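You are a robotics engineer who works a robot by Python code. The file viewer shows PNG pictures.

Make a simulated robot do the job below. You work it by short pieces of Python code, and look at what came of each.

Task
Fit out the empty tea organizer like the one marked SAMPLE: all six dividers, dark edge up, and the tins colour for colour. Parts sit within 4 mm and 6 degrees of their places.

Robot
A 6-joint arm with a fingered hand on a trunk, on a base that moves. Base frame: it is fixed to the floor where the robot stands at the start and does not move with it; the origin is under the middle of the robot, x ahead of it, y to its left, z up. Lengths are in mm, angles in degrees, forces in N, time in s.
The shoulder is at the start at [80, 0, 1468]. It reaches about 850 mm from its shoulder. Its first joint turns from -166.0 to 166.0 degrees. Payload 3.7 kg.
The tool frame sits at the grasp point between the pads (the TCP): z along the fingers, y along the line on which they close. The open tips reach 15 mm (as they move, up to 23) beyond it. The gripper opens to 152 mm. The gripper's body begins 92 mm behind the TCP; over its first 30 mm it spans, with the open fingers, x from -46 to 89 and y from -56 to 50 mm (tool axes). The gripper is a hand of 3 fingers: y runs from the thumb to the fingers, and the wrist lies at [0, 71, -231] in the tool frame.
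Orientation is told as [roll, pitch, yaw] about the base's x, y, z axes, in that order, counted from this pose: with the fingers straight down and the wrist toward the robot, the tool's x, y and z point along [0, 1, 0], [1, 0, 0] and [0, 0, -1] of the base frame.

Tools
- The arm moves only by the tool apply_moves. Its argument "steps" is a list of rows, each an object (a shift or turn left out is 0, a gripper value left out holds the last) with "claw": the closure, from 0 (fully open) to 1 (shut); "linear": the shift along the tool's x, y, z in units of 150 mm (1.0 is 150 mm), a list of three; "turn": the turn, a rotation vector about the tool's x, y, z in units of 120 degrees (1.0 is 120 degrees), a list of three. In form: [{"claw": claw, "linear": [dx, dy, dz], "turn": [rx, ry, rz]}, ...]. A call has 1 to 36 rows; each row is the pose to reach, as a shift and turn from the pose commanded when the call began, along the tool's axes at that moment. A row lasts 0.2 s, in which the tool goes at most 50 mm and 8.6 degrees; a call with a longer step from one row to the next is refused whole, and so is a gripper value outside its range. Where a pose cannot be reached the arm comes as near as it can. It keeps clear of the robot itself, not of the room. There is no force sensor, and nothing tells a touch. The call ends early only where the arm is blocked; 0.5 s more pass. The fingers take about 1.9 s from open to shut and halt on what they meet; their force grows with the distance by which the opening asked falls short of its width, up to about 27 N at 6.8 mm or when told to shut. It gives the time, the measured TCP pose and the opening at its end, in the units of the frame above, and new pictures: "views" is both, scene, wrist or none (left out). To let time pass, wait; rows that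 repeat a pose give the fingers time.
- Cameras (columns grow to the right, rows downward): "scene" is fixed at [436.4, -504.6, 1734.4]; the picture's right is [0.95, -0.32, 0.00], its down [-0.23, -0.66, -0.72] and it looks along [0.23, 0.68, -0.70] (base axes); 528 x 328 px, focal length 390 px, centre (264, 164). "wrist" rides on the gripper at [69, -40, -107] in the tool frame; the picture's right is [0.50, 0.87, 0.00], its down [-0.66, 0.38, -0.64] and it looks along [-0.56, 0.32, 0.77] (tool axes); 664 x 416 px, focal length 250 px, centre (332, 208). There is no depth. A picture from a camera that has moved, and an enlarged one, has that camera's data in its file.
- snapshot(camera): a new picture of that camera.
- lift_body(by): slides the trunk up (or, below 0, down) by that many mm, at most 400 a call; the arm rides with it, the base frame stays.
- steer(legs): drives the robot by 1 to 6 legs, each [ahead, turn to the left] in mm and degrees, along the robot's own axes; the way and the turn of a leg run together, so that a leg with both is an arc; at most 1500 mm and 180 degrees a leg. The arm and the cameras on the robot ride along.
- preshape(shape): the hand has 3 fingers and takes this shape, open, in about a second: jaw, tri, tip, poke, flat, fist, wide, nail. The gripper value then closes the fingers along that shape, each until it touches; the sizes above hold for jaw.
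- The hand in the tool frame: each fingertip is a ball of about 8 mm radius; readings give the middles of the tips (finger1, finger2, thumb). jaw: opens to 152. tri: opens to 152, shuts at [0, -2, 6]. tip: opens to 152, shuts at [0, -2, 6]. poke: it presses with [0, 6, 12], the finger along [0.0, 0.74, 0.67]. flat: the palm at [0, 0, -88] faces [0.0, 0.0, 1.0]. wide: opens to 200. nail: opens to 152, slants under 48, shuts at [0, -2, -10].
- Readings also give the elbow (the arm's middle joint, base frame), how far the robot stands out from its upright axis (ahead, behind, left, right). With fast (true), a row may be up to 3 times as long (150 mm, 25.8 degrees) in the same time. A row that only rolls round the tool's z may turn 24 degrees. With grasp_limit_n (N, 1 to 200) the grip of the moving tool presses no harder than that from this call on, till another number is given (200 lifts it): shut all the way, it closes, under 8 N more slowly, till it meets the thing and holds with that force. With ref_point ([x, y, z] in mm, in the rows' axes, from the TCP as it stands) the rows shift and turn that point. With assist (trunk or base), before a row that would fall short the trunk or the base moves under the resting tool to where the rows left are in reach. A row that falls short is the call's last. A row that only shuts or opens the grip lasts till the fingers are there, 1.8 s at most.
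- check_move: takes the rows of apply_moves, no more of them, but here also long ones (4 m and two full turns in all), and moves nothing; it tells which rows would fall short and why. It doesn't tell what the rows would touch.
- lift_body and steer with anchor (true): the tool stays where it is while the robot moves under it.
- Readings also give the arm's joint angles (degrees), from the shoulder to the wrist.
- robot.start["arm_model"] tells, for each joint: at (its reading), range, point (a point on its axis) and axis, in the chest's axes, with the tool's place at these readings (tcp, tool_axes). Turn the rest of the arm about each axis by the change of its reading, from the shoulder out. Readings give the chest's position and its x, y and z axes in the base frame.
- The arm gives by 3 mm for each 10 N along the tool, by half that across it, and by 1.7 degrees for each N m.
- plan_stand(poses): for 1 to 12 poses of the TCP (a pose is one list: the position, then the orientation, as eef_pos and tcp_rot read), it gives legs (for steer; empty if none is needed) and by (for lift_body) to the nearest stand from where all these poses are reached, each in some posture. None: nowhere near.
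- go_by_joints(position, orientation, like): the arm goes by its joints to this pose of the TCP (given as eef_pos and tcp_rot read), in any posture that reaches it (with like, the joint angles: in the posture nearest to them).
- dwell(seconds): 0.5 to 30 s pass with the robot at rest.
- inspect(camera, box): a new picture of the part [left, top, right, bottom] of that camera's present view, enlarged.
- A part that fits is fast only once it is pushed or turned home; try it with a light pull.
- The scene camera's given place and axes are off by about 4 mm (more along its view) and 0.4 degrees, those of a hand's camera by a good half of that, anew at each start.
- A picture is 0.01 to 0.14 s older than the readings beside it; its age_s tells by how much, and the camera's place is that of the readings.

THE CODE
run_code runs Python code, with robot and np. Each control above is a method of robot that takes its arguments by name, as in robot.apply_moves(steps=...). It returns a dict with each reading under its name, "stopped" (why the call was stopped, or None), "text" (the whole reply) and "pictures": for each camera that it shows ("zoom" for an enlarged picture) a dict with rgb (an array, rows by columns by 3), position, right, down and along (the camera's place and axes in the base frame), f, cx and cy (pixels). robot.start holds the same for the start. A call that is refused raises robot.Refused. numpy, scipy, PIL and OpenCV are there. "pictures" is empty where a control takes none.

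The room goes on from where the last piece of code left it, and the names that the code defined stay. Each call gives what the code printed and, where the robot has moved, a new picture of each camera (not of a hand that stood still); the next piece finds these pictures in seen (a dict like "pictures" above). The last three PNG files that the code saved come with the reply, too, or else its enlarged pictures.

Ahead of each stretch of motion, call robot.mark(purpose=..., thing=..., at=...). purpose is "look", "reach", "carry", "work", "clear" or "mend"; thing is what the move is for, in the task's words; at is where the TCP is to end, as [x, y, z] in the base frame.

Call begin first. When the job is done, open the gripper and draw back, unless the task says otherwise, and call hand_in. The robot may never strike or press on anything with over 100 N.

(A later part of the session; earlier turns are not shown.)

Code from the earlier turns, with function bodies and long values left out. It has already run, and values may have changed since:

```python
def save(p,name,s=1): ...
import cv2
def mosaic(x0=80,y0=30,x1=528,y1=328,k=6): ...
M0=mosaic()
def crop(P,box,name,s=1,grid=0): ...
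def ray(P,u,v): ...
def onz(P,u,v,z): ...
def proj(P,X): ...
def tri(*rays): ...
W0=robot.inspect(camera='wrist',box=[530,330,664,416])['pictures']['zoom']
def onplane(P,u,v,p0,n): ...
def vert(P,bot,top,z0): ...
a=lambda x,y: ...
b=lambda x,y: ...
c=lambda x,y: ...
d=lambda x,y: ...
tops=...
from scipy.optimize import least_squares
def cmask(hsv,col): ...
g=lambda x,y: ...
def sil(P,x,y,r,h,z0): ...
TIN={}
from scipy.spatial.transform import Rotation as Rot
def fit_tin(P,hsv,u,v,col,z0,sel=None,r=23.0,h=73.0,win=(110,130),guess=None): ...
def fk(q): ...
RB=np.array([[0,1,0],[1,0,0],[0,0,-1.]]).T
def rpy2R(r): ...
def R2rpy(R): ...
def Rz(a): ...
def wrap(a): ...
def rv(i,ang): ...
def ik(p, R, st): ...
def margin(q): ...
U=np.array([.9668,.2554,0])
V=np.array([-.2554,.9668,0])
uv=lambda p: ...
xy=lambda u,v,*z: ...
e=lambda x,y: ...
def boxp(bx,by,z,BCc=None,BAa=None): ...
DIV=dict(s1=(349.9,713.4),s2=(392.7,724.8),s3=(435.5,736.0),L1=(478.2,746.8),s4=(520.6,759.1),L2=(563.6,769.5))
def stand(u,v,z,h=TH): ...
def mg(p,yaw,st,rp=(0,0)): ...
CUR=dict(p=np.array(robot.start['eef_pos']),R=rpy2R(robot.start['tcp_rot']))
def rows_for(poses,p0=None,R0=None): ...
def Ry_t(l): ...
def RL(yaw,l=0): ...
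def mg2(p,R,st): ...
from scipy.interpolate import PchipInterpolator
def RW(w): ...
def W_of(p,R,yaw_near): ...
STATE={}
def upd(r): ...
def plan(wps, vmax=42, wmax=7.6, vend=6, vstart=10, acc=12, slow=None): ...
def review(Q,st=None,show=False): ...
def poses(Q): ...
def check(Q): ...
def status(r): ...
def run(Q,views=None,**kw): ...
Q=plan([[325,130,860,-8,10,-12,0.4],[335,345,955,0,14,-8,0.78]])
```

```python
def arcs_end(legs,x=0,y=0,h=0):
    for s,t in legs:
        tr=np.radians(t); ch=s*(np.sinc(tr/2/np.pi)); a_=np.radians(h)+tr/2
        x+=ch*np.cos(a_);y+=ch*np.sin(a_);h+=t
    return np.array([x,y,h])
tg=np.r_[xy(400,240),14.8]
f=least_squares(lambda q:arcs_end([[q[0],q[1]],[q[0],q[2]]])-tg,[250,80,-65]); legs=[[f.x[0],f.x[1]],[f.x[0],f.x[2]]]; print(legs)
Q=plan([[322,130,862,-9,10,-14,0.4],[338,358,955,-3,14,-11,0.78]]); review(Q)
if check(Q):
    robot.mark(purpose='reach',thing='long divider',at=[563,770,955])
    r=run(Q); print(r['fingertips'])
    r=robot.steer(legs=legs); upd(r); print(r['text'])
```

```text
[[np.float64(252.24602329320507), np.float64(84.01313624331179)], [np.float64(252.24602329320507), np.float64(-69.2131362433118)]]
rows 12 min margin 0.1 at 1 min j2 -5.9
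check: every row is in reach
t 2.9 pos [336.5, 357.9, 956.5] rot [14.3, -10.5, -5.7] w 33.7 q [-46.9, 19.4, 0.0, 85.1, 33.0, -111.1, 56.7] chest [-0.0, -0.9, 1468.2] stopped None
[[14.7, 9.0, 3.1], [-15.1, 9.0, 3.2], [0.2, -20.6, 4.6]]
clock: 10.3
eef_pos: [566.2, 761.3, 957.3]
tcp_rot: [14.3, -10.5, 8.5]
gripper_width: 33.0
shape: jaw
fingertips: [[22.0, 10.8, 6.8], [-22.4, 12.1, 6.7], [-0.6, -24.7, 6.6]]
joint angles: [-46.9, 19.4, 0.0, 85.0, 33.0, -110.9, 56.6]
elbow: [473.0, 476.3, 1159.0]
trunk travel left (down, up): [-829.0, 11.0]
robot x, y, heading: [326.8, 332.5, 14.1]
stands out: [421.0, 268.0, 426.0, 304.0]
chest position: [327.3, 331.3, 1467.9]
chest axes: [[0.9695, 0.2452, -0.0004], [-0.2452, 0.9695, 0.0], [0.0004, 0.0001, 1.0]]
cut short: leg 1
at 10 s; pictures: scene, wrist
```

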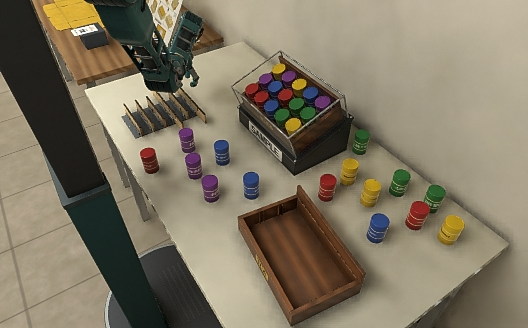

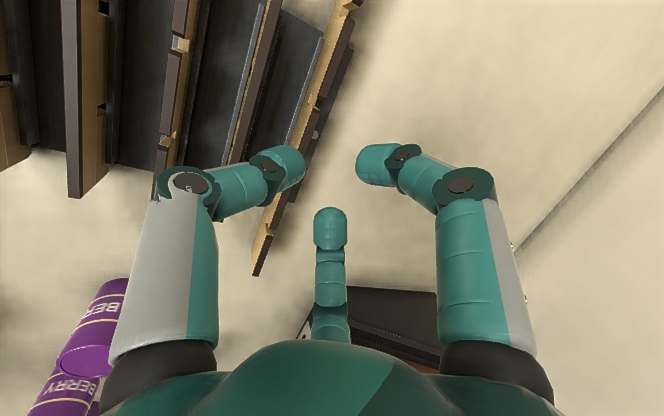

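```python
def wmosaic(cam='wrist',k=3,box=None):
    P=robot.snapshot(camera=cam)['pictures'][cam]; H,W=P['rgb'].shape[:2]
    x0,y0,x1,y1=box or (0,0,W,H); w=W//k; h=H//k
    big=np.zeros((H*k,W*k,3),np.float32); wt=np.zeros((H*k,W*k),np.float32)
    xs=[min(max(x,0),W-w) for x in list(range(x0,max(x1-w,x0+1),w-6))+[x1-w]]; ys=[min(max(y,0),H-h) for y in list(range(y0,max(y1-h,y0+1),h-6))+[y1-h]]
    for y in sorted(set(ys)):
        for x in sorted(set(xs)):
            z=robot.inspect(camera=cam,box=[x,y,x+w,y+h])['pictures']['zoom']
            s=P['f']*k/z['f']
            M=np.array([[s,0,k*P['cx']-s*z['cx']+0.5*s-0.5],[0,s,k*P['cy']-s*z['cy']+0.5*s-0.5]])
            im=cv2.warpAffine(z['rgb'].astype(np.float32),M,(W*k,H*k),flags=cv2.INTER_LINEAR)
            m=np.ones(z['rgb'].shape[:2],np.float32); m[:2]=0;m[-2:]=0;m[:,:2]=0;m[:,-2:]=0
            m=cv2.warpAffine(m,M,(W*k,H*k),flags=cv2.INTER_NEAREST)
            big+=im*m[...,None]; wt+=m
    O=dict(P); O['rgb']=(big/np.maximum(wt,1e-6)[...,None]).clip(0,255).astype(np.uint8); O['f']=P['f']*k; O['cx']=P['cx']*k; O['cy']=P['cy']*k
    O['tcp']=CUR['p'].copy(); O['R']=CUR['R'].copy()
    return O
WA=wmosaic(); print({a:b for a,b in WA.items() if a!='rgb'})
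crop(WA,(300,0,1700,1248),'a.png',1,100)
SA=wmosaic('scene',6,(110,0,240,150)); crop(SA,(660,0,1400,900),'b.png',1.4,100)
```

```text
{'position': array([ 499.4,  793.1, 1066.1]), 'right': array([0.7, 0.6, 0.3]), 'down': array([ 0.4, -0.7,  0.5]), 'along': array([ 0.5, -0.3, -0.8]), 'f': 749.4000000000001, 'cx': 996.0, 'cy': 624.0, 'age_s': 0.05, 'tcp': array([566.2, 761.3, 957.3]), 'R': array([[-0.2,  1. ,  0.1],
       [ 1. ,  0.1,  0.3],
       [ 0.2,  0.2, -1. ]])}
at 10 s; pictures: a.png, b.png
```

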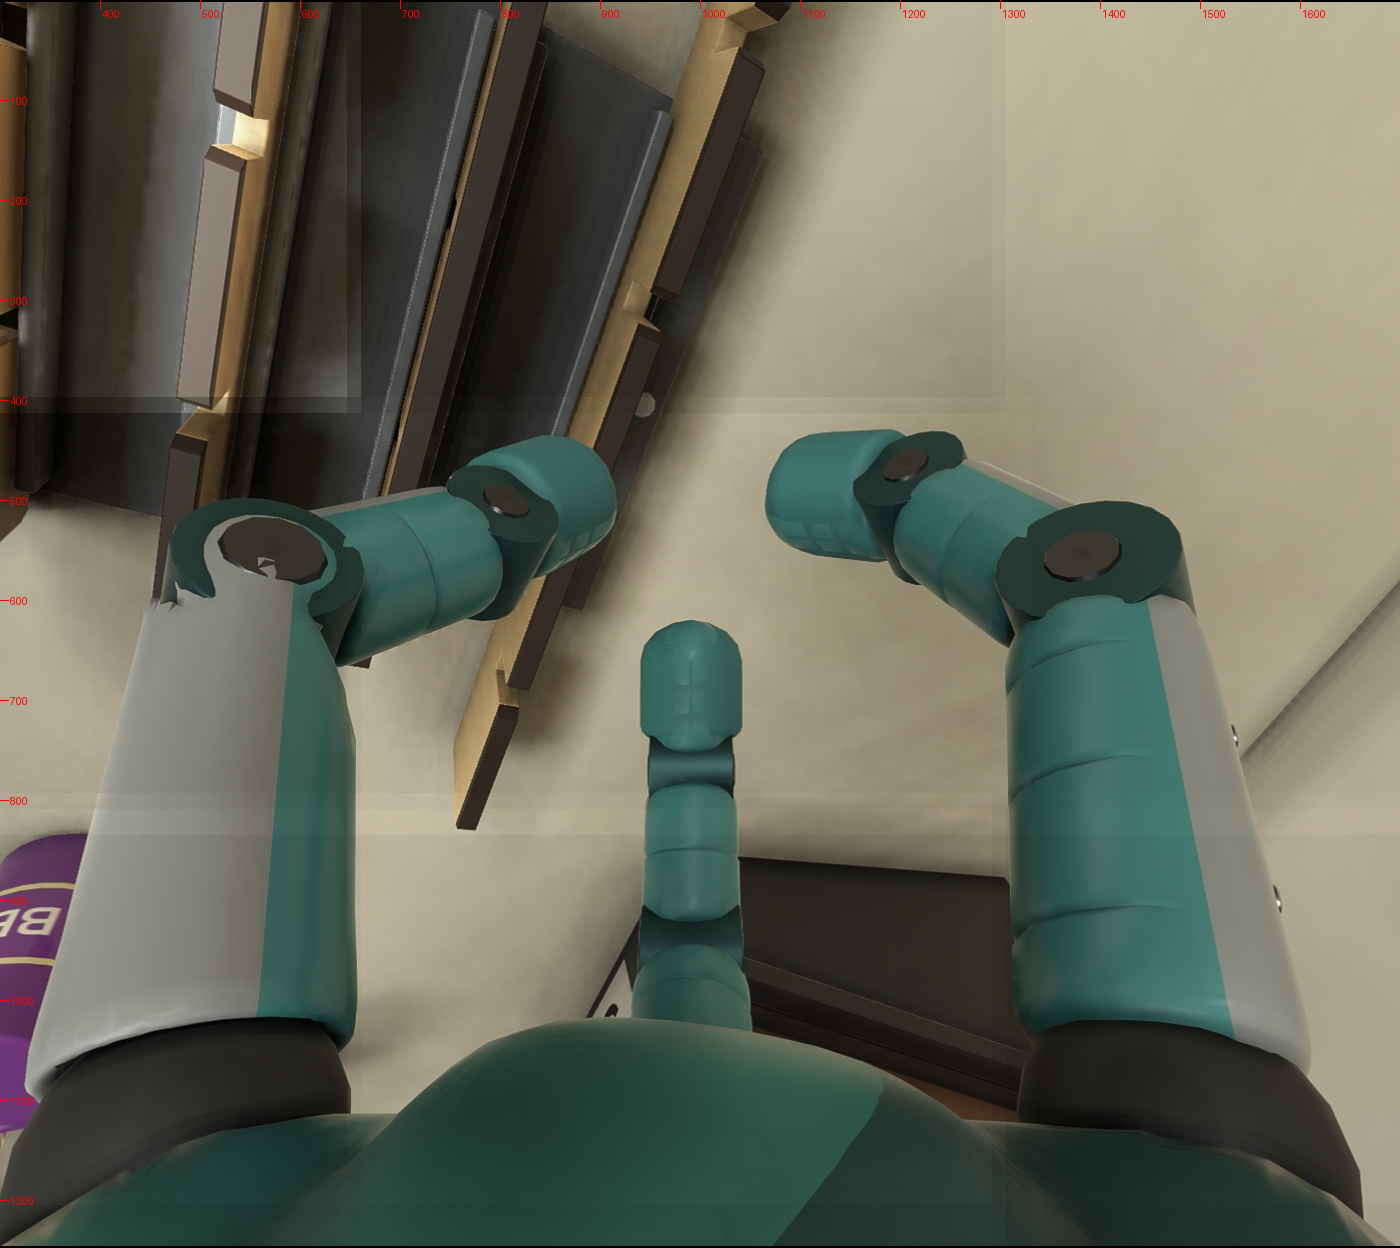

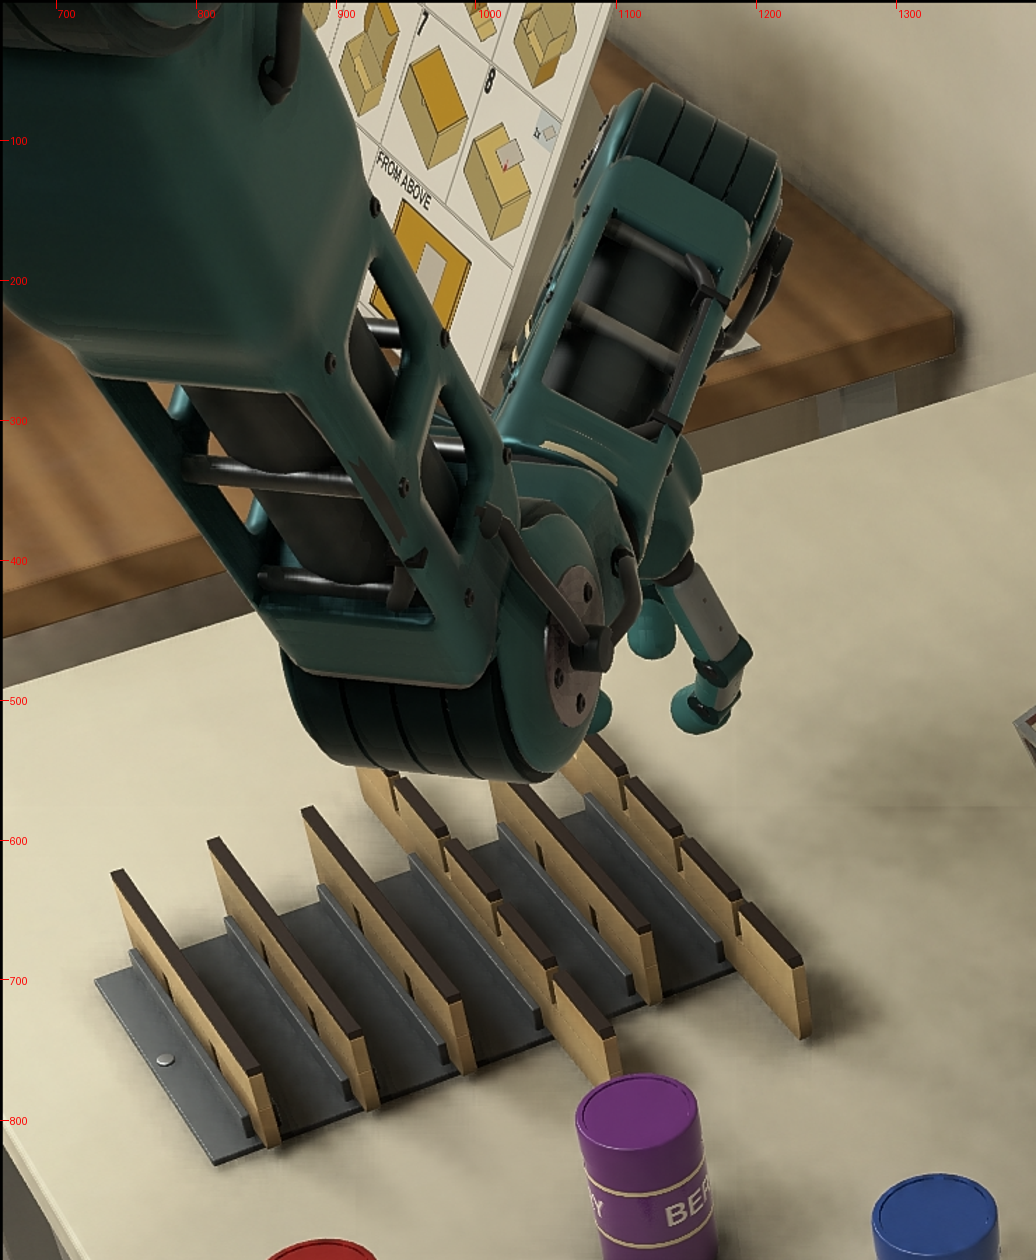

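```python
def tool_cam(P):
    O=dict(P); R=P['R']; O['position']=R.T@(P['position']-P['tcp'])
    for k in('right','down','along'): O[k]=R.T@P[k]
    return O
TA=tool_cam(WA); np.set_printoptions(precision=2); print(TA['position'],TA['right'],TA['down'],TA['along'])
h=lambda x,y:(300+x,y)
for n,q,off in [('thumb PIP',(272,548),11.5),('thumb DIP',(506,499),9.5)]: print(n,onplane(TA,*h(*q),np.array([off,0,0]),np.array([1.,0,0])))
n1=np.array([.5,-.866,0]); r1=np.array([.866,.5,0])
for n,q,off in [('f1 PIP',(1082,555),11.5),('f1 DIP',(905,465),9.5)]:
    X=onplane(TA,*h(*q),n1*off,n1); print(n,X@r1,X[2])
im=WA['rgb'].copy()
for t in STATE['r']['fingertips']:
    sp=np.random.randn(3000,3);sp/=np.linalg.norm(sp,axis=1)[:,None]
    hh=cv2.convexHull(proj(TA,np.array(t)+8*sp).astype(np.float32)).astype(np.int32); cv2.polylines(im,[hh],True,(255,0,0),1)
def draw_div(im,P,c,ang,L,zt,col=(0,255,0),notch=None):
    R=Rz(ang); segs=[(-L/2,L/2)] if notch is None else notch
    for y0,y1 in segs:
        pts=np.array([np.r_[c[:2],0]+R@np.array([x,y,zt]) for x,y in[(-3,y0),(3,y0),(3,y1),(-3,y1)]])
        cv2.polylines(im,[((proj(P,pts)-.5)*16).astype(np.int32)],True,col,1,cv2.LINE_AA,4)
NOTCH=[(-139,-92),(-82,-34),(-24,24),(34,82),(92,139)]
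for k in('L1','L2'): draw_div(im,WA,np.array(DIV[k]),14.8,278,883,notch=NOTCH)
draw_div(im,WA,np.array(DIV['s4']),14.8,165,883)
crop(dict(rgb=im),(440,0,1300,860),'a.png',1.6,50)
```

```text
[  69.23  -40.51 -104.29] [0.5  0.87 0.  ] [-0.66  0.38 -0.65] [-0.56  0.32  0.76]
thumb PIP [ 11.5  -56.02 -42.52]
thumb DIP [  9.5  -36.61 -13.87]
f1 PIP 51.78618242530682 -40.77258436804193
f1 DIP 39.520939420953944 -6.920776037134843
at 10 s; pictures: a.png
```

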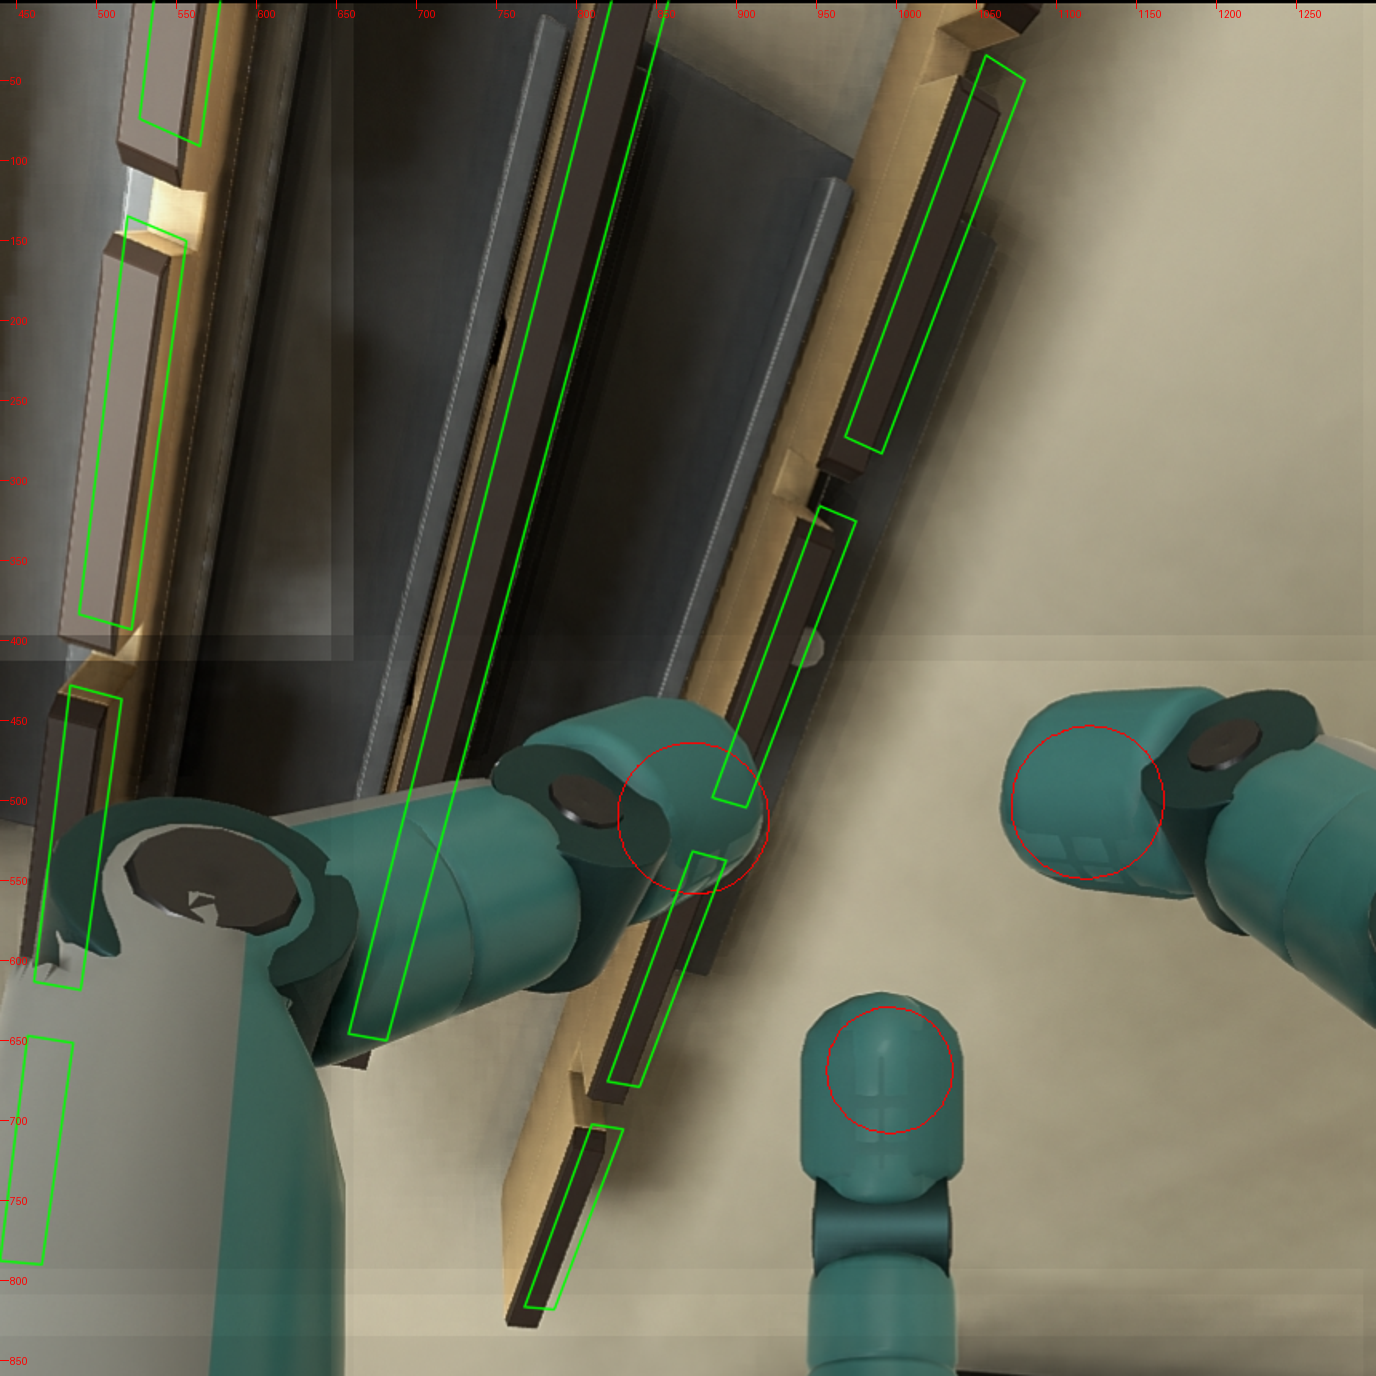

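```python
def corr(P,dx,kind):
    O=dict(P)
    if kind=='scene': B=np.eye(3)
    else: B=P['R']
    Rr=Rot.from_rotvec(B@np.radians(dx[3:6])).as_matrix()
    O['position']=P['position']+B@dx[:3]
    for k in('right','down','along'): O[k]=Rr@P[k]
    return O
OBS=[]  # (point name, picture, kind, (u,v), sigma px)
w1=lambda x,y:(440+x/1.6,y/1.6)
def ob(n,P,kind,q,s=1.0): OBS.append((n,P,kind,np.array(q,float),s))
for n,qs,qw in [('L2e-',d(1336,899),w1(507,1323)),('L2e+',d(1369,887),w1(537,1327)),('s4e+',d(934,793),w1(366,1069)),
  ('L1n29-',d(329,557),w1(122,160)),('L1n29+',d(363,547),w1(183,180)),('L2n29-',d(843,380),w1(817,468)),('L2n29+',d(876,370),w1(862,478)),
  ('L2n87+',d(724,203),w1(1022,35)),('case',g(527,301),(1305,878))]:
    ob(n,M0,'scene',qs,1.0 if n!='case' else 3); ob(n,WA,'wrist',qw,2.0 if n!='case' else 5)
ob('lab',M0,'scene',(1607,1688)); W0['R']=rpy2R([0,0,0]); W0['tcp']=np.array(robot.start['eef_pos']); ob('lab',W0,'wrist',(300,382),3)
def BA(extra=None,verbose=True):
    names=sorted(set(o[0] for o in OBS)); idx={n:i for i,n in enumerate(names)}
    pics=[]; 
    for o in OBS:
        if o[2]=='wrist' and not any(o[1] is p for p in pics): pics.append(o[1])
    X0=np.array([tri(*[ray(o[1],*o[3]) for o in OBS if o[0]==n])[0] for n in names])
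    def unpack(x): return x[:6],x[6:12],x[12:12+6*len(pics)].reshape(-1,6),x[12+6*len(pics):].reshape(-1,3)
    def res(x):
        cs,cw,pp,X=unpack(x); out=[cs/np.array([4,4,4,.35,.35,.35]),cw/np.array([2,2,2,.25,.25,.25]),(pp/np.array([.5,.5,.5,.1,.1,.1])).ravel()]
        for n,P,kind,q,s in OBS:
            if kind=='scene': C=corr(P,cs,kind)
            else: C=corr(P,cw+pp[[i for i,p in enumerate(pics) if p is P][0]],kind)
            out.append((proj(C,X[idx[n]])-q)/s)
        C=tool_cam(corr(WA,cw,'wrist'))
        out.append([(proj(C,[-21.6,12.5,6.6])[0]-991.3)/2,(proj(C,[-46.8,27,-42])[0]-992)/2])
        if extra: out.append(extra(cs,cw,{n:X[idx[n]] for n in names}))
        return np.concatenate(out)
    f=least_squares(res,np.r_[np.zeros(12+6*len(pics)),X0.ravel()],loss='soft_l1')
    cs,cw,pp,X=unpack(f.x)
    if verbose:
        print('scene',cs,'wrist',cw,'cost',f.cost)
        for n in names: print(n,X[idx[n]],uv(X[idx[n]]))
        print(f.fun[12+6*len(pics):].round(1))
    return cs,cw,{n:X[idx[n]] for n in names}
CS,CW,PTS=BA()
Mc=corr(M0,CS,'scene')
ZD=np.mean([PTS[k][2] for k in('L2e-','L2e+','s4e+')]); print(ZD)
for k,v in tops.items():
    p=np.array([onz(Mc,*q,ZD) for q in v]); A=p[:2].mean(0);B=p[2:].mean(0)
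    print(k,'c',(A+B)/2,'len',np.linalg.norm(A-B).round(1),'ang',np.degrees(np.arctan2(-(A-B)[0],(A-B)[1])).round(2))
```

```text
scene [-1.2  -1.75  0.12  0.03  0.05 -0.11] wrist [ 0.77  0.98 -0.05 -0.02  0.02 -0.12] cost 68.40895210772281
L1n29+ [472.85 776.78 880.4 ] [655.54 630.22 880.4 ]
L1n29- [467.28 774.64 881.18] [649.61 629.58 881.18]
L2e+ [601.94 632.57 884.79] [743.51 457.84 884.79]
L2e- [596.34 631.25 884.68] [737.77 457.99 884.68]
L2n29+ [559.02 799.77 880.32] [744.72 630.44 880.32]
L2n29- [552.67 796.85 881.31] [737.83 629.24 881.31]
L2n87+ [543.51 854.36 881.27] [743.67 687.18 881.27]
case [721.29 602.79 844.14] [851.3  398.56 844.14]
lab [601.75 -47.24 853.55] [ 569.71 -199.36  853.55]
s4e+ [544.82 675.9  885.74] [699.36 514.32 885.74]
[ -0.5   0.3   0.6   0.3  -0.1   0.1   0.2   0.1   0.1  -0.   -0.1  -0.   -0.1   0.    0.    0.    0.   -0.   -0.   -0.   -0.1   0.    0.    0.    0.9  -0.4
  -0.6  -0.3  -0.2   0.1   0.1   0.1   0.7  -0.9 -66.9  -0.5  -0.    0.1   0.1  -0.    0.5  -0.3]
885.0720324069999
s1 c [350.56 710.7  885.07] len 165.2 ang 14.52
s2 c [393.35 721.87 885.07] len 165.6 ang 14.55
s3 c [436.04 732.99 885.07] len 165.3 ang 14.62
L1 c [478.76 743.68 885.07] len 277.9 ang 14.68
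s4 c [521.12 755.76 885.07] len 164.3 ang 14.69
L2 c [564.04 766.   885.07] len 277.8 ang 14.73
at 10 s; pictures: none, as the robot has not moved
```

```python
OBS=[o for o in OBS if o[0]!='case']
CS,CW,PTS=BA(verbose=False); Mc=corr(M0,CS,'scene'); print(CS,CW)
ZD=np.mean([PTS[k][2] for k in('L2e-','L2e+','s4e+')]); print(ZD)
DIV={};DANG={}
for k,v in tops.items():
    p=np.array([onz(Mc,*q,ZD) for q in v]); A=p[:2].mean(0);B=p[2:].mean(0)
    DIV[k]=((A+B)/2)[:2]; DANG[k]=np.degrees(np.arctan2(-(A-B)[0],(A-B)[1]))
print(DIV['L2'],DANG['L2'])
def tcp_for(pt,yaw,lean=0,roll=0,off=(0,-4.2,6)):
    R=RW([0,0,0,yaw,lean,roll]); return np.asarray(pt,float)-R@np.array(off)
G=tcp_for([*DIV['L2'],ZD-10.5],14.75,10); print(G)
Q=plan([[G[0],G[1],G[2]+36,14.75,10,0,0.835],[*G,14.75,10,0,0.835]],vmax=25,acc=6,vend=5); review(Q)
if check(Q):
    robot.mark(purpose='reach',thing='long divider',at=G.tolist())
    r=run(Q); print(r['fingertips'])
    WB=wmosaic(); crop(WB,(300,0,1700,1248),'a.png',0.9,100)
```

```text
[-0.72 -1.02 -0.13  0.03  0.12 -0.15] [ 0.66  0.96 -0.06 -0.06  0.01 -0.13]
885.083971407986
[564.2 765.7] 14.687655282399216
[568.53 765.76 880.49]
rows 6 min margin 2.7 at 1 min j2 22.2
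check: every row is in reach
t 12.0 pos [567.0, 764.7, 879.6] rot [9.9, 0.0, 14.4] w 25.6 q [-44.2, 32.7, 0.0, 44.6, 33.5, -101.4, 39.9] chest [326.8, 331.4, 1467.9] stopped None
[[17.7, 9.5, 6.0], [-18.4, 9.3, 5.3], [-0.3, -21.4, 6.3]]
at 12 s; pictures: scene, wrist, a.png
```

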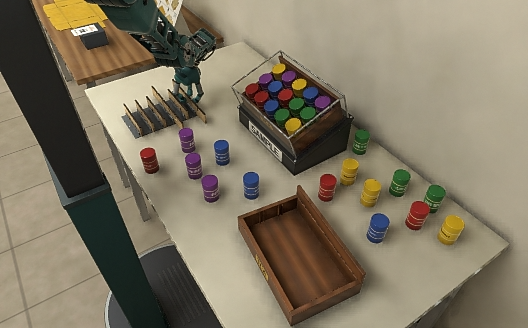

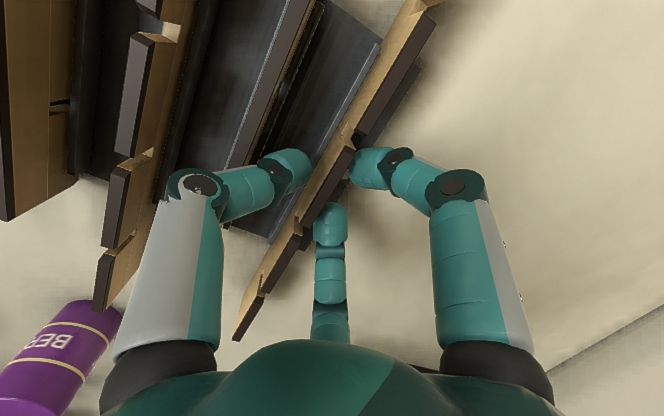

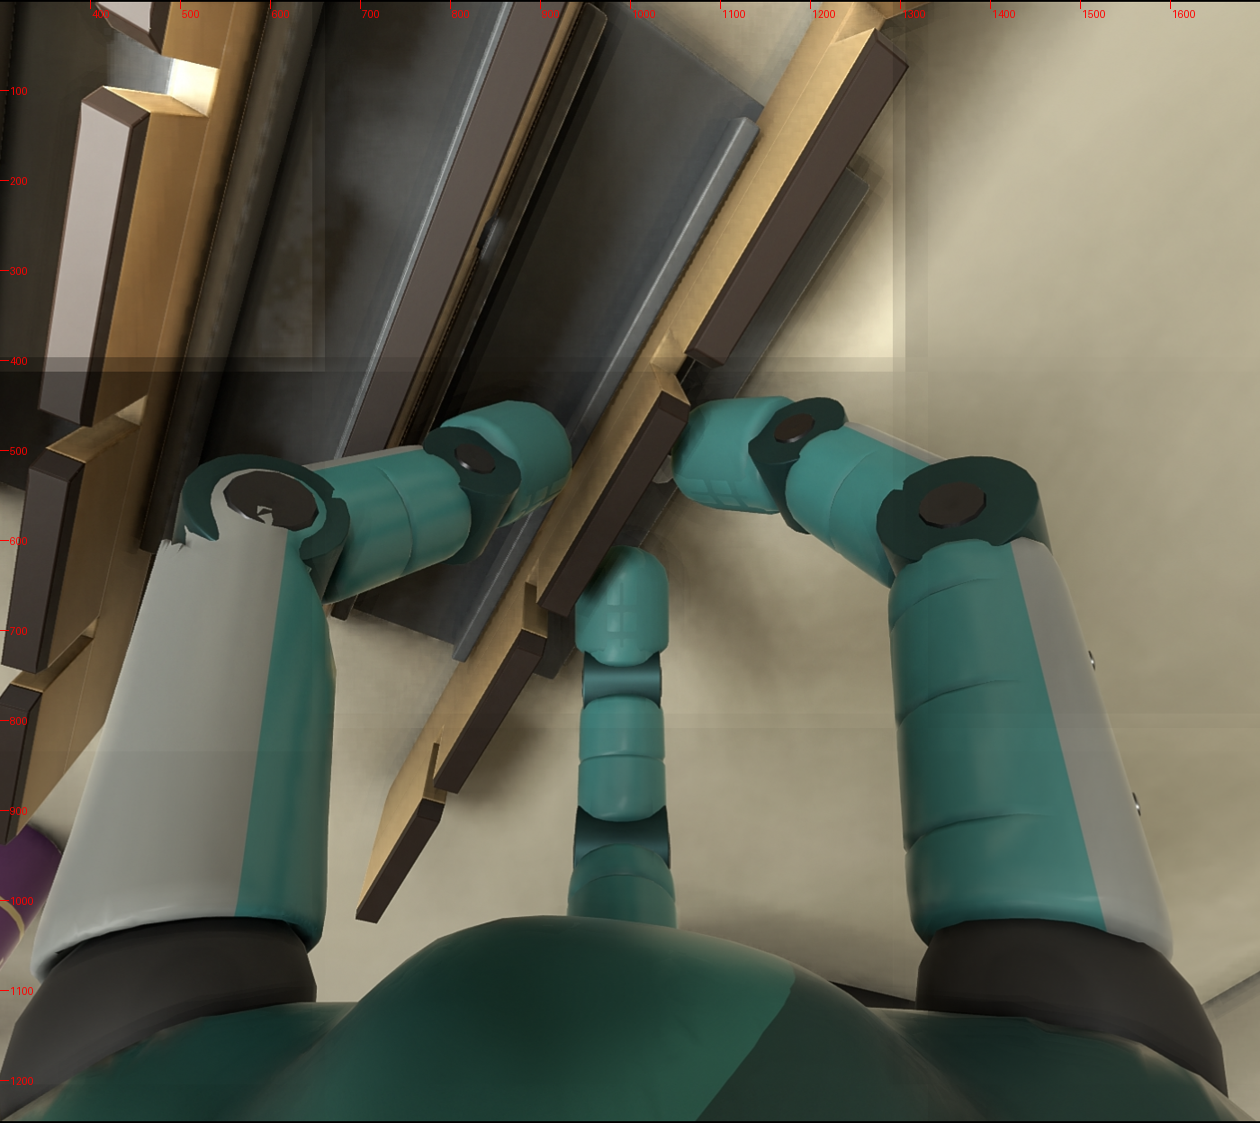

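```python
crop(WB,(980,0,1340,480),'a.png',2.5,20)
crop(WB,(660,620,1000,1040),'b.png',2.8,20)
crop(WA,(720,0,1100,860),'c.png',1.7,20)
```

```text
at 12 s; pictures: a.png, b.png, c.png
```

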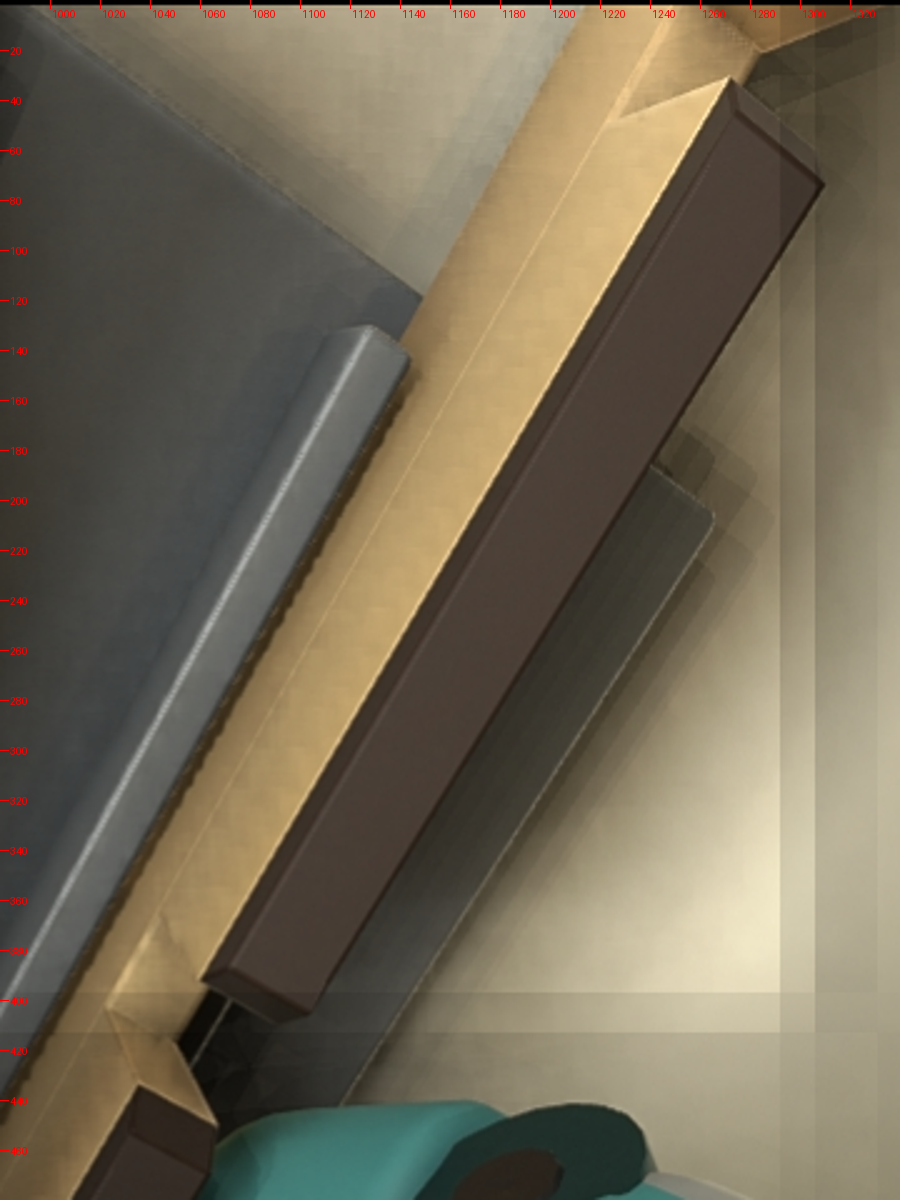

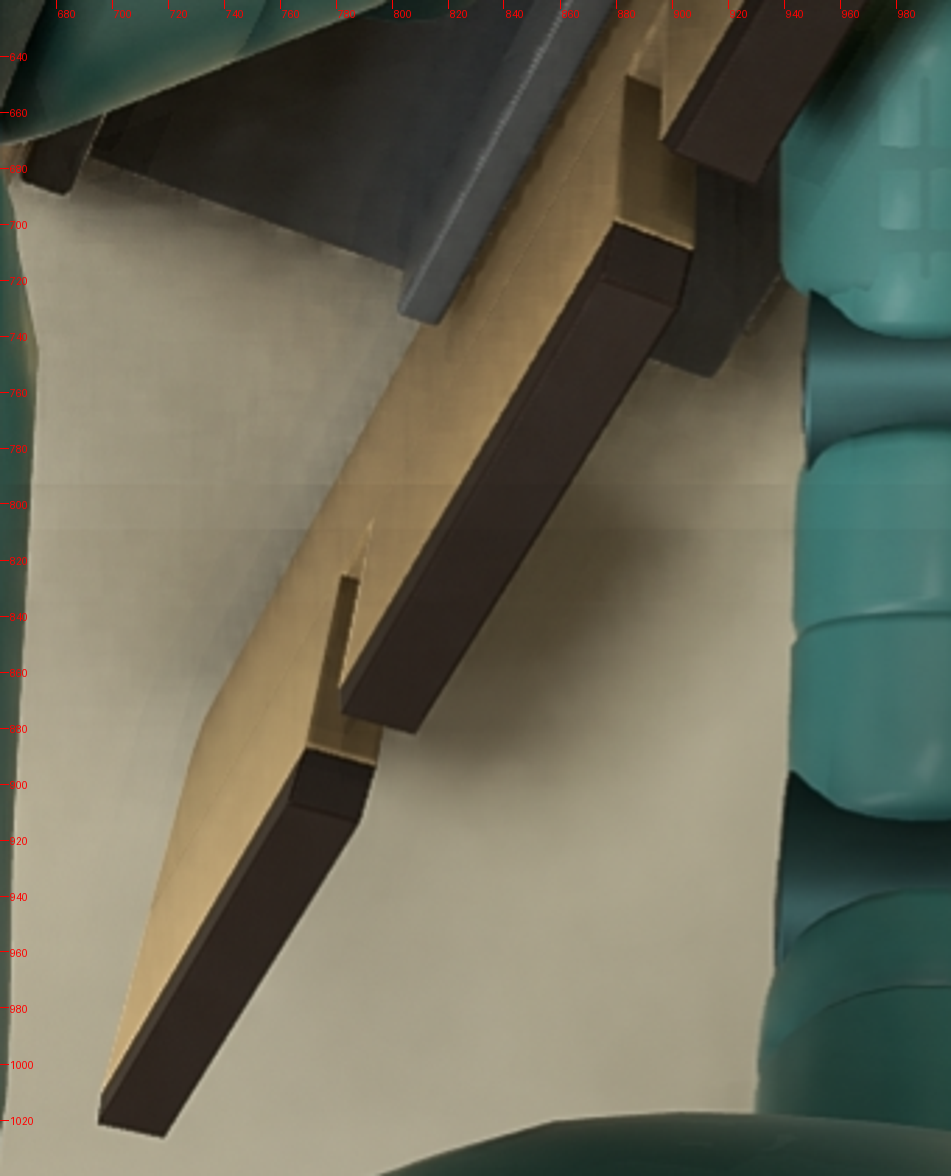

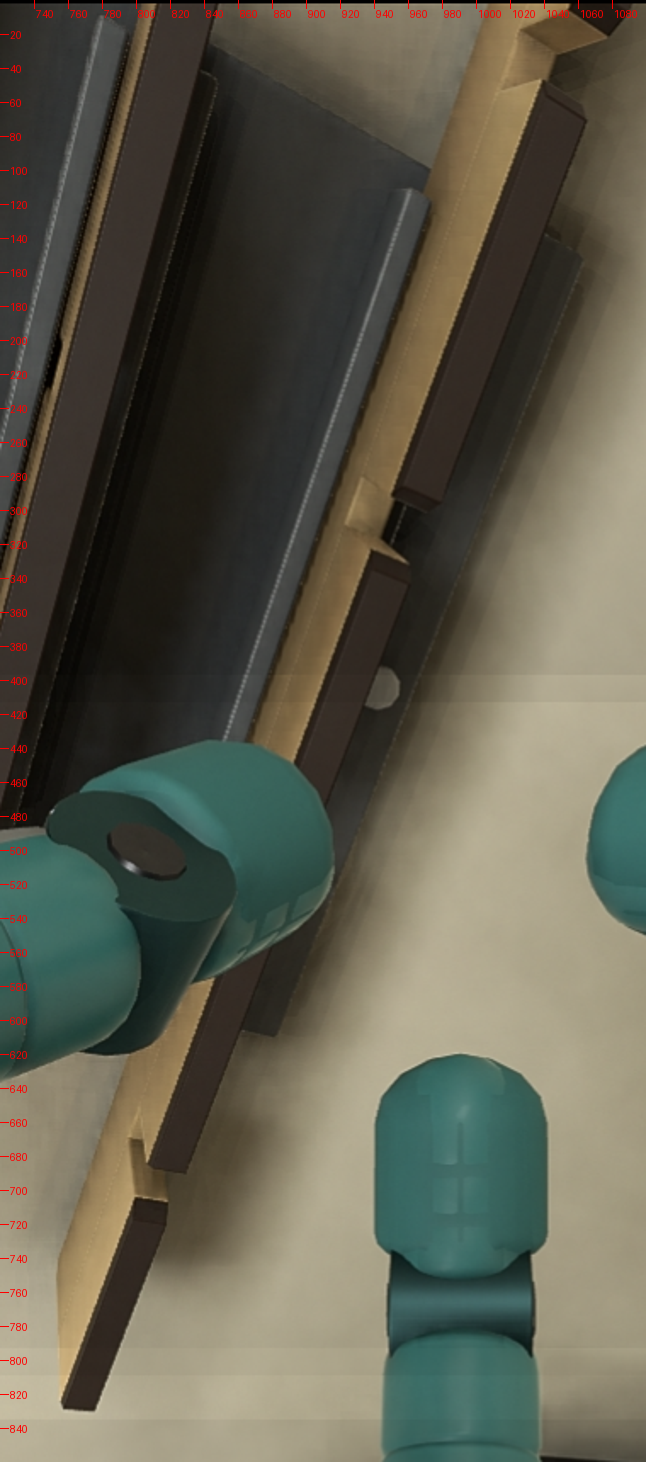

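```python
ba=lambda x,y:(980+x/2.5,y/2.5); bb=lambda x,y:(660+x/2.8,620+y/2.8); ac=lambda x,y:(720+x/1.7,y/1.7)
for n,qb,qa in [('A1',ba(731,77),ac(543,79)),('A2',ba(825,185),ac(587,120)),('A3-',ba(138,1085),ac(372,547)),('A3+',ba(217,1124),ac(409,567)),('pl+',ba(716,514),ac(583,258)),
   ('A4-',bb(306,748),ac(135,1197)),('A4+',bb(375,766),ac(168,1202)),('A5-',bb(342,712),ac(149,1166)),('A5+',bb(415,734),ac(185,1173)),('pl-',bb(712,378),ac(276,1036))]:
    ob(n,WB,'wrist',qb,1.5); ob(n,WA,'wrist',qa,1.5)
for n,qb in [('L2n29-',ba(201,980)),('L2e-',bb(99,1123)),('L2e+',bb(165,1137)),('s4e+',bb(68,196))]: ob(n,WB,'wrist',qb,1.5)
CS,CW,PTS=BA()
for n in ('A1','A2','A3-','A3+','A4-','A4+','L2e-','L2e+'): print(n,CUR['R'].T@(PTS[n]-CUR['p']))
```

```text
scene [-1.26 -0.95  0.27  0.02  0.1  -0.14] wrist [ 0.4   1.03 -0.54  0.    0.11 -0.17] cost 80.55372819125397
A1 [538.94 845.37 882.65] [736.95 679.66 882.65]
A2 [545.25 845.1  886.01] [742.98 677.79 886.01]
A3+ [560.63 790.77 878.94] [743.99 621.33 878.94]
A3- [552.47 789.96 886.52] [735.88 622.64 886.52]
A4+ [588.69 679.89 882.7 ] [742.79 506.96 882.7 ]
A4- [583.13 678.38 882.77] [737.02 506.93 882.77]
A5+ [586.27 688.97 886.69] [742.77 516.37 886.69]
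A5- [580.45 687.53 886.63] [736.77 516.46 886.63]
L1n29+ [472.51 776.56 880.8 ] [655.16 630.1  880.8 ]
L1n29- [466.95 774.42 881.59] [649.23 629.45 881.59]
L2e+ [601.6  632.34 885.46] [743.13 457.69 885.46]
L2e- [595.98 630.83 885.46] [737.3  457.67 885.46]
L2n29+ [558.7  799.66 880.56] [744.38 630.42 880.56]
L2n29- [552.2  796.62 881.65] [737.32 629.14 881.65]
L2n87+ [543.15 854.34 881.47] [743.32 687.25 881.47]
lab [600.9  -46.9  853.89] [ 568.98 -198.81  853.89]
pl+ [565.58 842.71 847.98] [762.04 670.29 847.98]
pl- [604.9  701.46 843.25] [763.97 523.68 843.25]
s4e+ [543.45 700.45 868.12] [704.31 538.4  868.12]
[ -0.2  -0.1   0.    1.2   0.2  -0.4  -0.3   0.7  -4.9   1.3  21.5 -51.6   0.1  -0.   -0.   -0.    0.2  -0.   -0.1  -0.1  -0.   -0.   -0.4   0.    1.1  -0.5
  -0.7  -0.3  -0.1   0.1   0.1   0.   -0.    0.1   0.1  -0.    0.    0.   -0.   -0.   -0.1  -0.1   0.3   0.2   0.    0.   -0.1  -0.    0.2   0.1  -0.3  -0.1
   0.    0.2  -0.1  -0.2   0.    0.   -0.   -0.    0.2   0.1  -0.4  -0.1  -0.5  -0.3   0.8   0.2  -0.1  -0.    0.1   0.    0.    0.   -0.   -0.    0.2   0.
   0.1  -0.4   0.   -0.5  -0.2   1.3   0.5  -0.4]
A1 [84.37 -7.12 11.63]
A2 [83.15 -1.07  8.  ]
A3- [28.86 -7.79 -1.99]
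A3+ [26.32  0.32  5.27]
A4- [-85.76  -5.85 -18.19]
A4+ [-85.71  -0.08 -18.11]
L2e- [-133.83   -5.23  -29.31]
L2e+ [-133.77    0.6   -29.29]
at 12 s; pictures: none, as the robot has not moved
```

```python
OBS=[o for o in OBS if not(o[0]=='s4e+' and o[1] is WB) and o[0] not in('A3+','A3-','pl+')]
CS,CW,PTS=BA(verbose=False); Mc=corr(M0,CS,'scene'); print(CS,CW,PTS['L2e+'],PTS['A2'])
r=robot.apply_moves(steps=[dict(claw=1.0)]); CUR['claw']=1.0; upd(r); status(r); print(r['fingertips'])
WC=wmosaic()
ZT=838.5
def sd_box(P,c,ang,half):
    q=np.abs((P-c)@Rz(ang))-np.array(half); return np.linalg.norm(np.maximum(q,0),axis=1)+np.minimum(q.max(1),0)
def sd_cyl(P,c,r,z0,z1):
    q=np.c_[np.linalg.norm(P[:,:2]-c[:2],axis=1)-r,np.abs(P[:,2]-(z0+z1)/2)-(z1-z0)/2]; return np.linalg.norm(np.maximum(q,0),axis=1)+np.minimum(q.max(1),0)
def sd_case(P):
    u=P@U;v=P@V;z=P[:,2]
    base=np.max([847-u,u-1078,60-v,v-412,((z-903)-(u-848)*0.362)*0.94],0)
    s=(u-861)*0.94+(z-905)*0.342; n=-(u-861)*0.342+(z-905)*0.94
    glass=np.max([-s-2,s-216,n-106,-n-20,73-v,v-402],0)
    return np.minimum(base,glass)
TABLE={k:v[:2].copy() for k,v in TIN.items()}; INBOX={}; RACK=set(DIV); PLACED=[]
def obstacles(P,skip=()):
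    o={'case':sd_case(P),'table':P[:,2]-ZT,'wall':1180-P@U}
    for k,c_ in TABLE.items(): o[k]=sd_cyl(P,c_,23,ZT,ZT+73)
    for k,c_ in INBOX.items(): o['in%d%d'%k]=sd_cyl(P,c_,23,ZT+9,ZT+82)
    for k in RACK: o[k]=sd_box(P,np.r_[DIV[k],ZT+25],14.7,[3,140 if k[0]=='L' else 83,22.5])
    o['front']=sd_box(P,boxp(-90,0,ZT+29),BA,[6,154,29]); o['back']=sd_box(P,boxp(90,0,ZT+29),BA,[6,154,29])
    o['left']=sd_box(P,boxp(0,148,ZT+29),BA,[96,6,29]); o['right']=sd_box(P,boxp(0,-148,ZT+29),BA,[96,6,29])
    o['hiback']=sd_box(P,boxp(91.3,0,ZT+47),BA,[4.8,154,47])
    for i,(c_,hf) in enumerate(PLACED): o['div%d'%i]=sd_box(P,boxp(c_[0],c_[1],ZT+31),BA,hf)
    return {k:v for k,v in o.items() if k not in skip}
def hand_pts(claw,rt=None):
    rt=(8+76*(1-claw)) if rt is None else rt
    rp=np.interp(rt,[14,25,84],[53,54.5,66]); rd=np.interp(rt,[14,25,84],[31,38,80]); zd=np.interp(rt,[14,25,84],[-9,-10.5,-14])
    ch=np.array([[rt,6,8.5],[rd,zd,8.5],[rp,-42,10],[38,-88,12]]); ch=np.concatenate([np.linspace(ch[i],ch[i+1],6) for i in range(3)])
    out=[np.c_[ch[:,0]*np.cos(t),ch[:,0]*np.sin(t),ch[:,1],ch[:,2]] for t in np.radians([30,150,270])]
    out.append([[0,0,-125,50],[0,20,-165,45],[0,71,-231,55],[69,-40,-107,18]])
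    return np.concatenate(out)
def clear(Q,held=None,skip=(),rt=None,show=True,hskip=()):
    best={}
    Qd=np.concatenate([np.linspace(a_,b_,4)[1:] for a_,b_ in zip(np.vstack([np.r_[CUR['w'],CUR['claw']],Q[:-1]]),Q)])
    for i,w in enumerate(Qd):
        R=RW(w); H=hand_pts(w[6],rt); o=obstacles(w[:3]+H[:,:3]@R.T,skip)
        for k,v in o.items():
            m=(v-H[:,3]).min()
            if m<best.get('hand-'+k,(1e9,))[0]: best['hand-'+k]=(round(m,1),i//3)
        if held is not None:
            for k,v in obstacles(w[:3]+held@R.T,tuple(skip)+tuple(hskip)).items():
                if v.min()<best.get('held-'+k,(1e9,))[0]: best['held-'+k]=(round(v.min(),1),i//3)
    s=sorted(best.items(),key=lambda kv:kv[1][0])[:7]
    if show: print('clear:',[(k,float(v[0]),v[1]) for k,v in s])
    return s
def div_pts(L,lean,top=-6.5,y=-3.5):
    P=np.array([[x,y+yy,top+z] for x in np.linspace(-L/2,L/2,29) for yy in(-3,3) for z in(0,22,44)]); return P@Ry_t(lean)
HELD=div_pts(279,10); RACK.discard('L2')
print(onz(Mc,*a(157,704),896),onz(Mc,*a(1203,303),896),onz(Mc,*b(180,692),896),onz(Mc,*b(1228,190),896))
crop(WC,(300,0,1700,1248),'a.png',0.9,100)
```

```text
[-0.93 -1.21  0.09  0.04  0.11 -0.14] [ 0.47  1.09 -0.67 -0.03  0.05 -0.13] [601.69 632.13 885.66] [544.49 843.81 889.7 ]
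t 13.3 pos [567.0, 764.7, 879.7] rot [9.9, 0.0, 14.4] w 8.4 q [-44.2, 32.6, 0.0, 44.7, 33.5, -101.4, 39.9] chest [327.2, 331.6, 1467.7] stopped None
[[9.4, 5.4, 6.4], [-12.1, 7.3, 5.9], [-0.1, -14.8, 7.1]]
[592.04 128.17 896.  ] [759.07 148.84 896.  ] [ 625.64 -152.56  896.  ] [ 792.27 -132.72  896.  ]
at 13 s; pictures: scene, wrist, a.png
```

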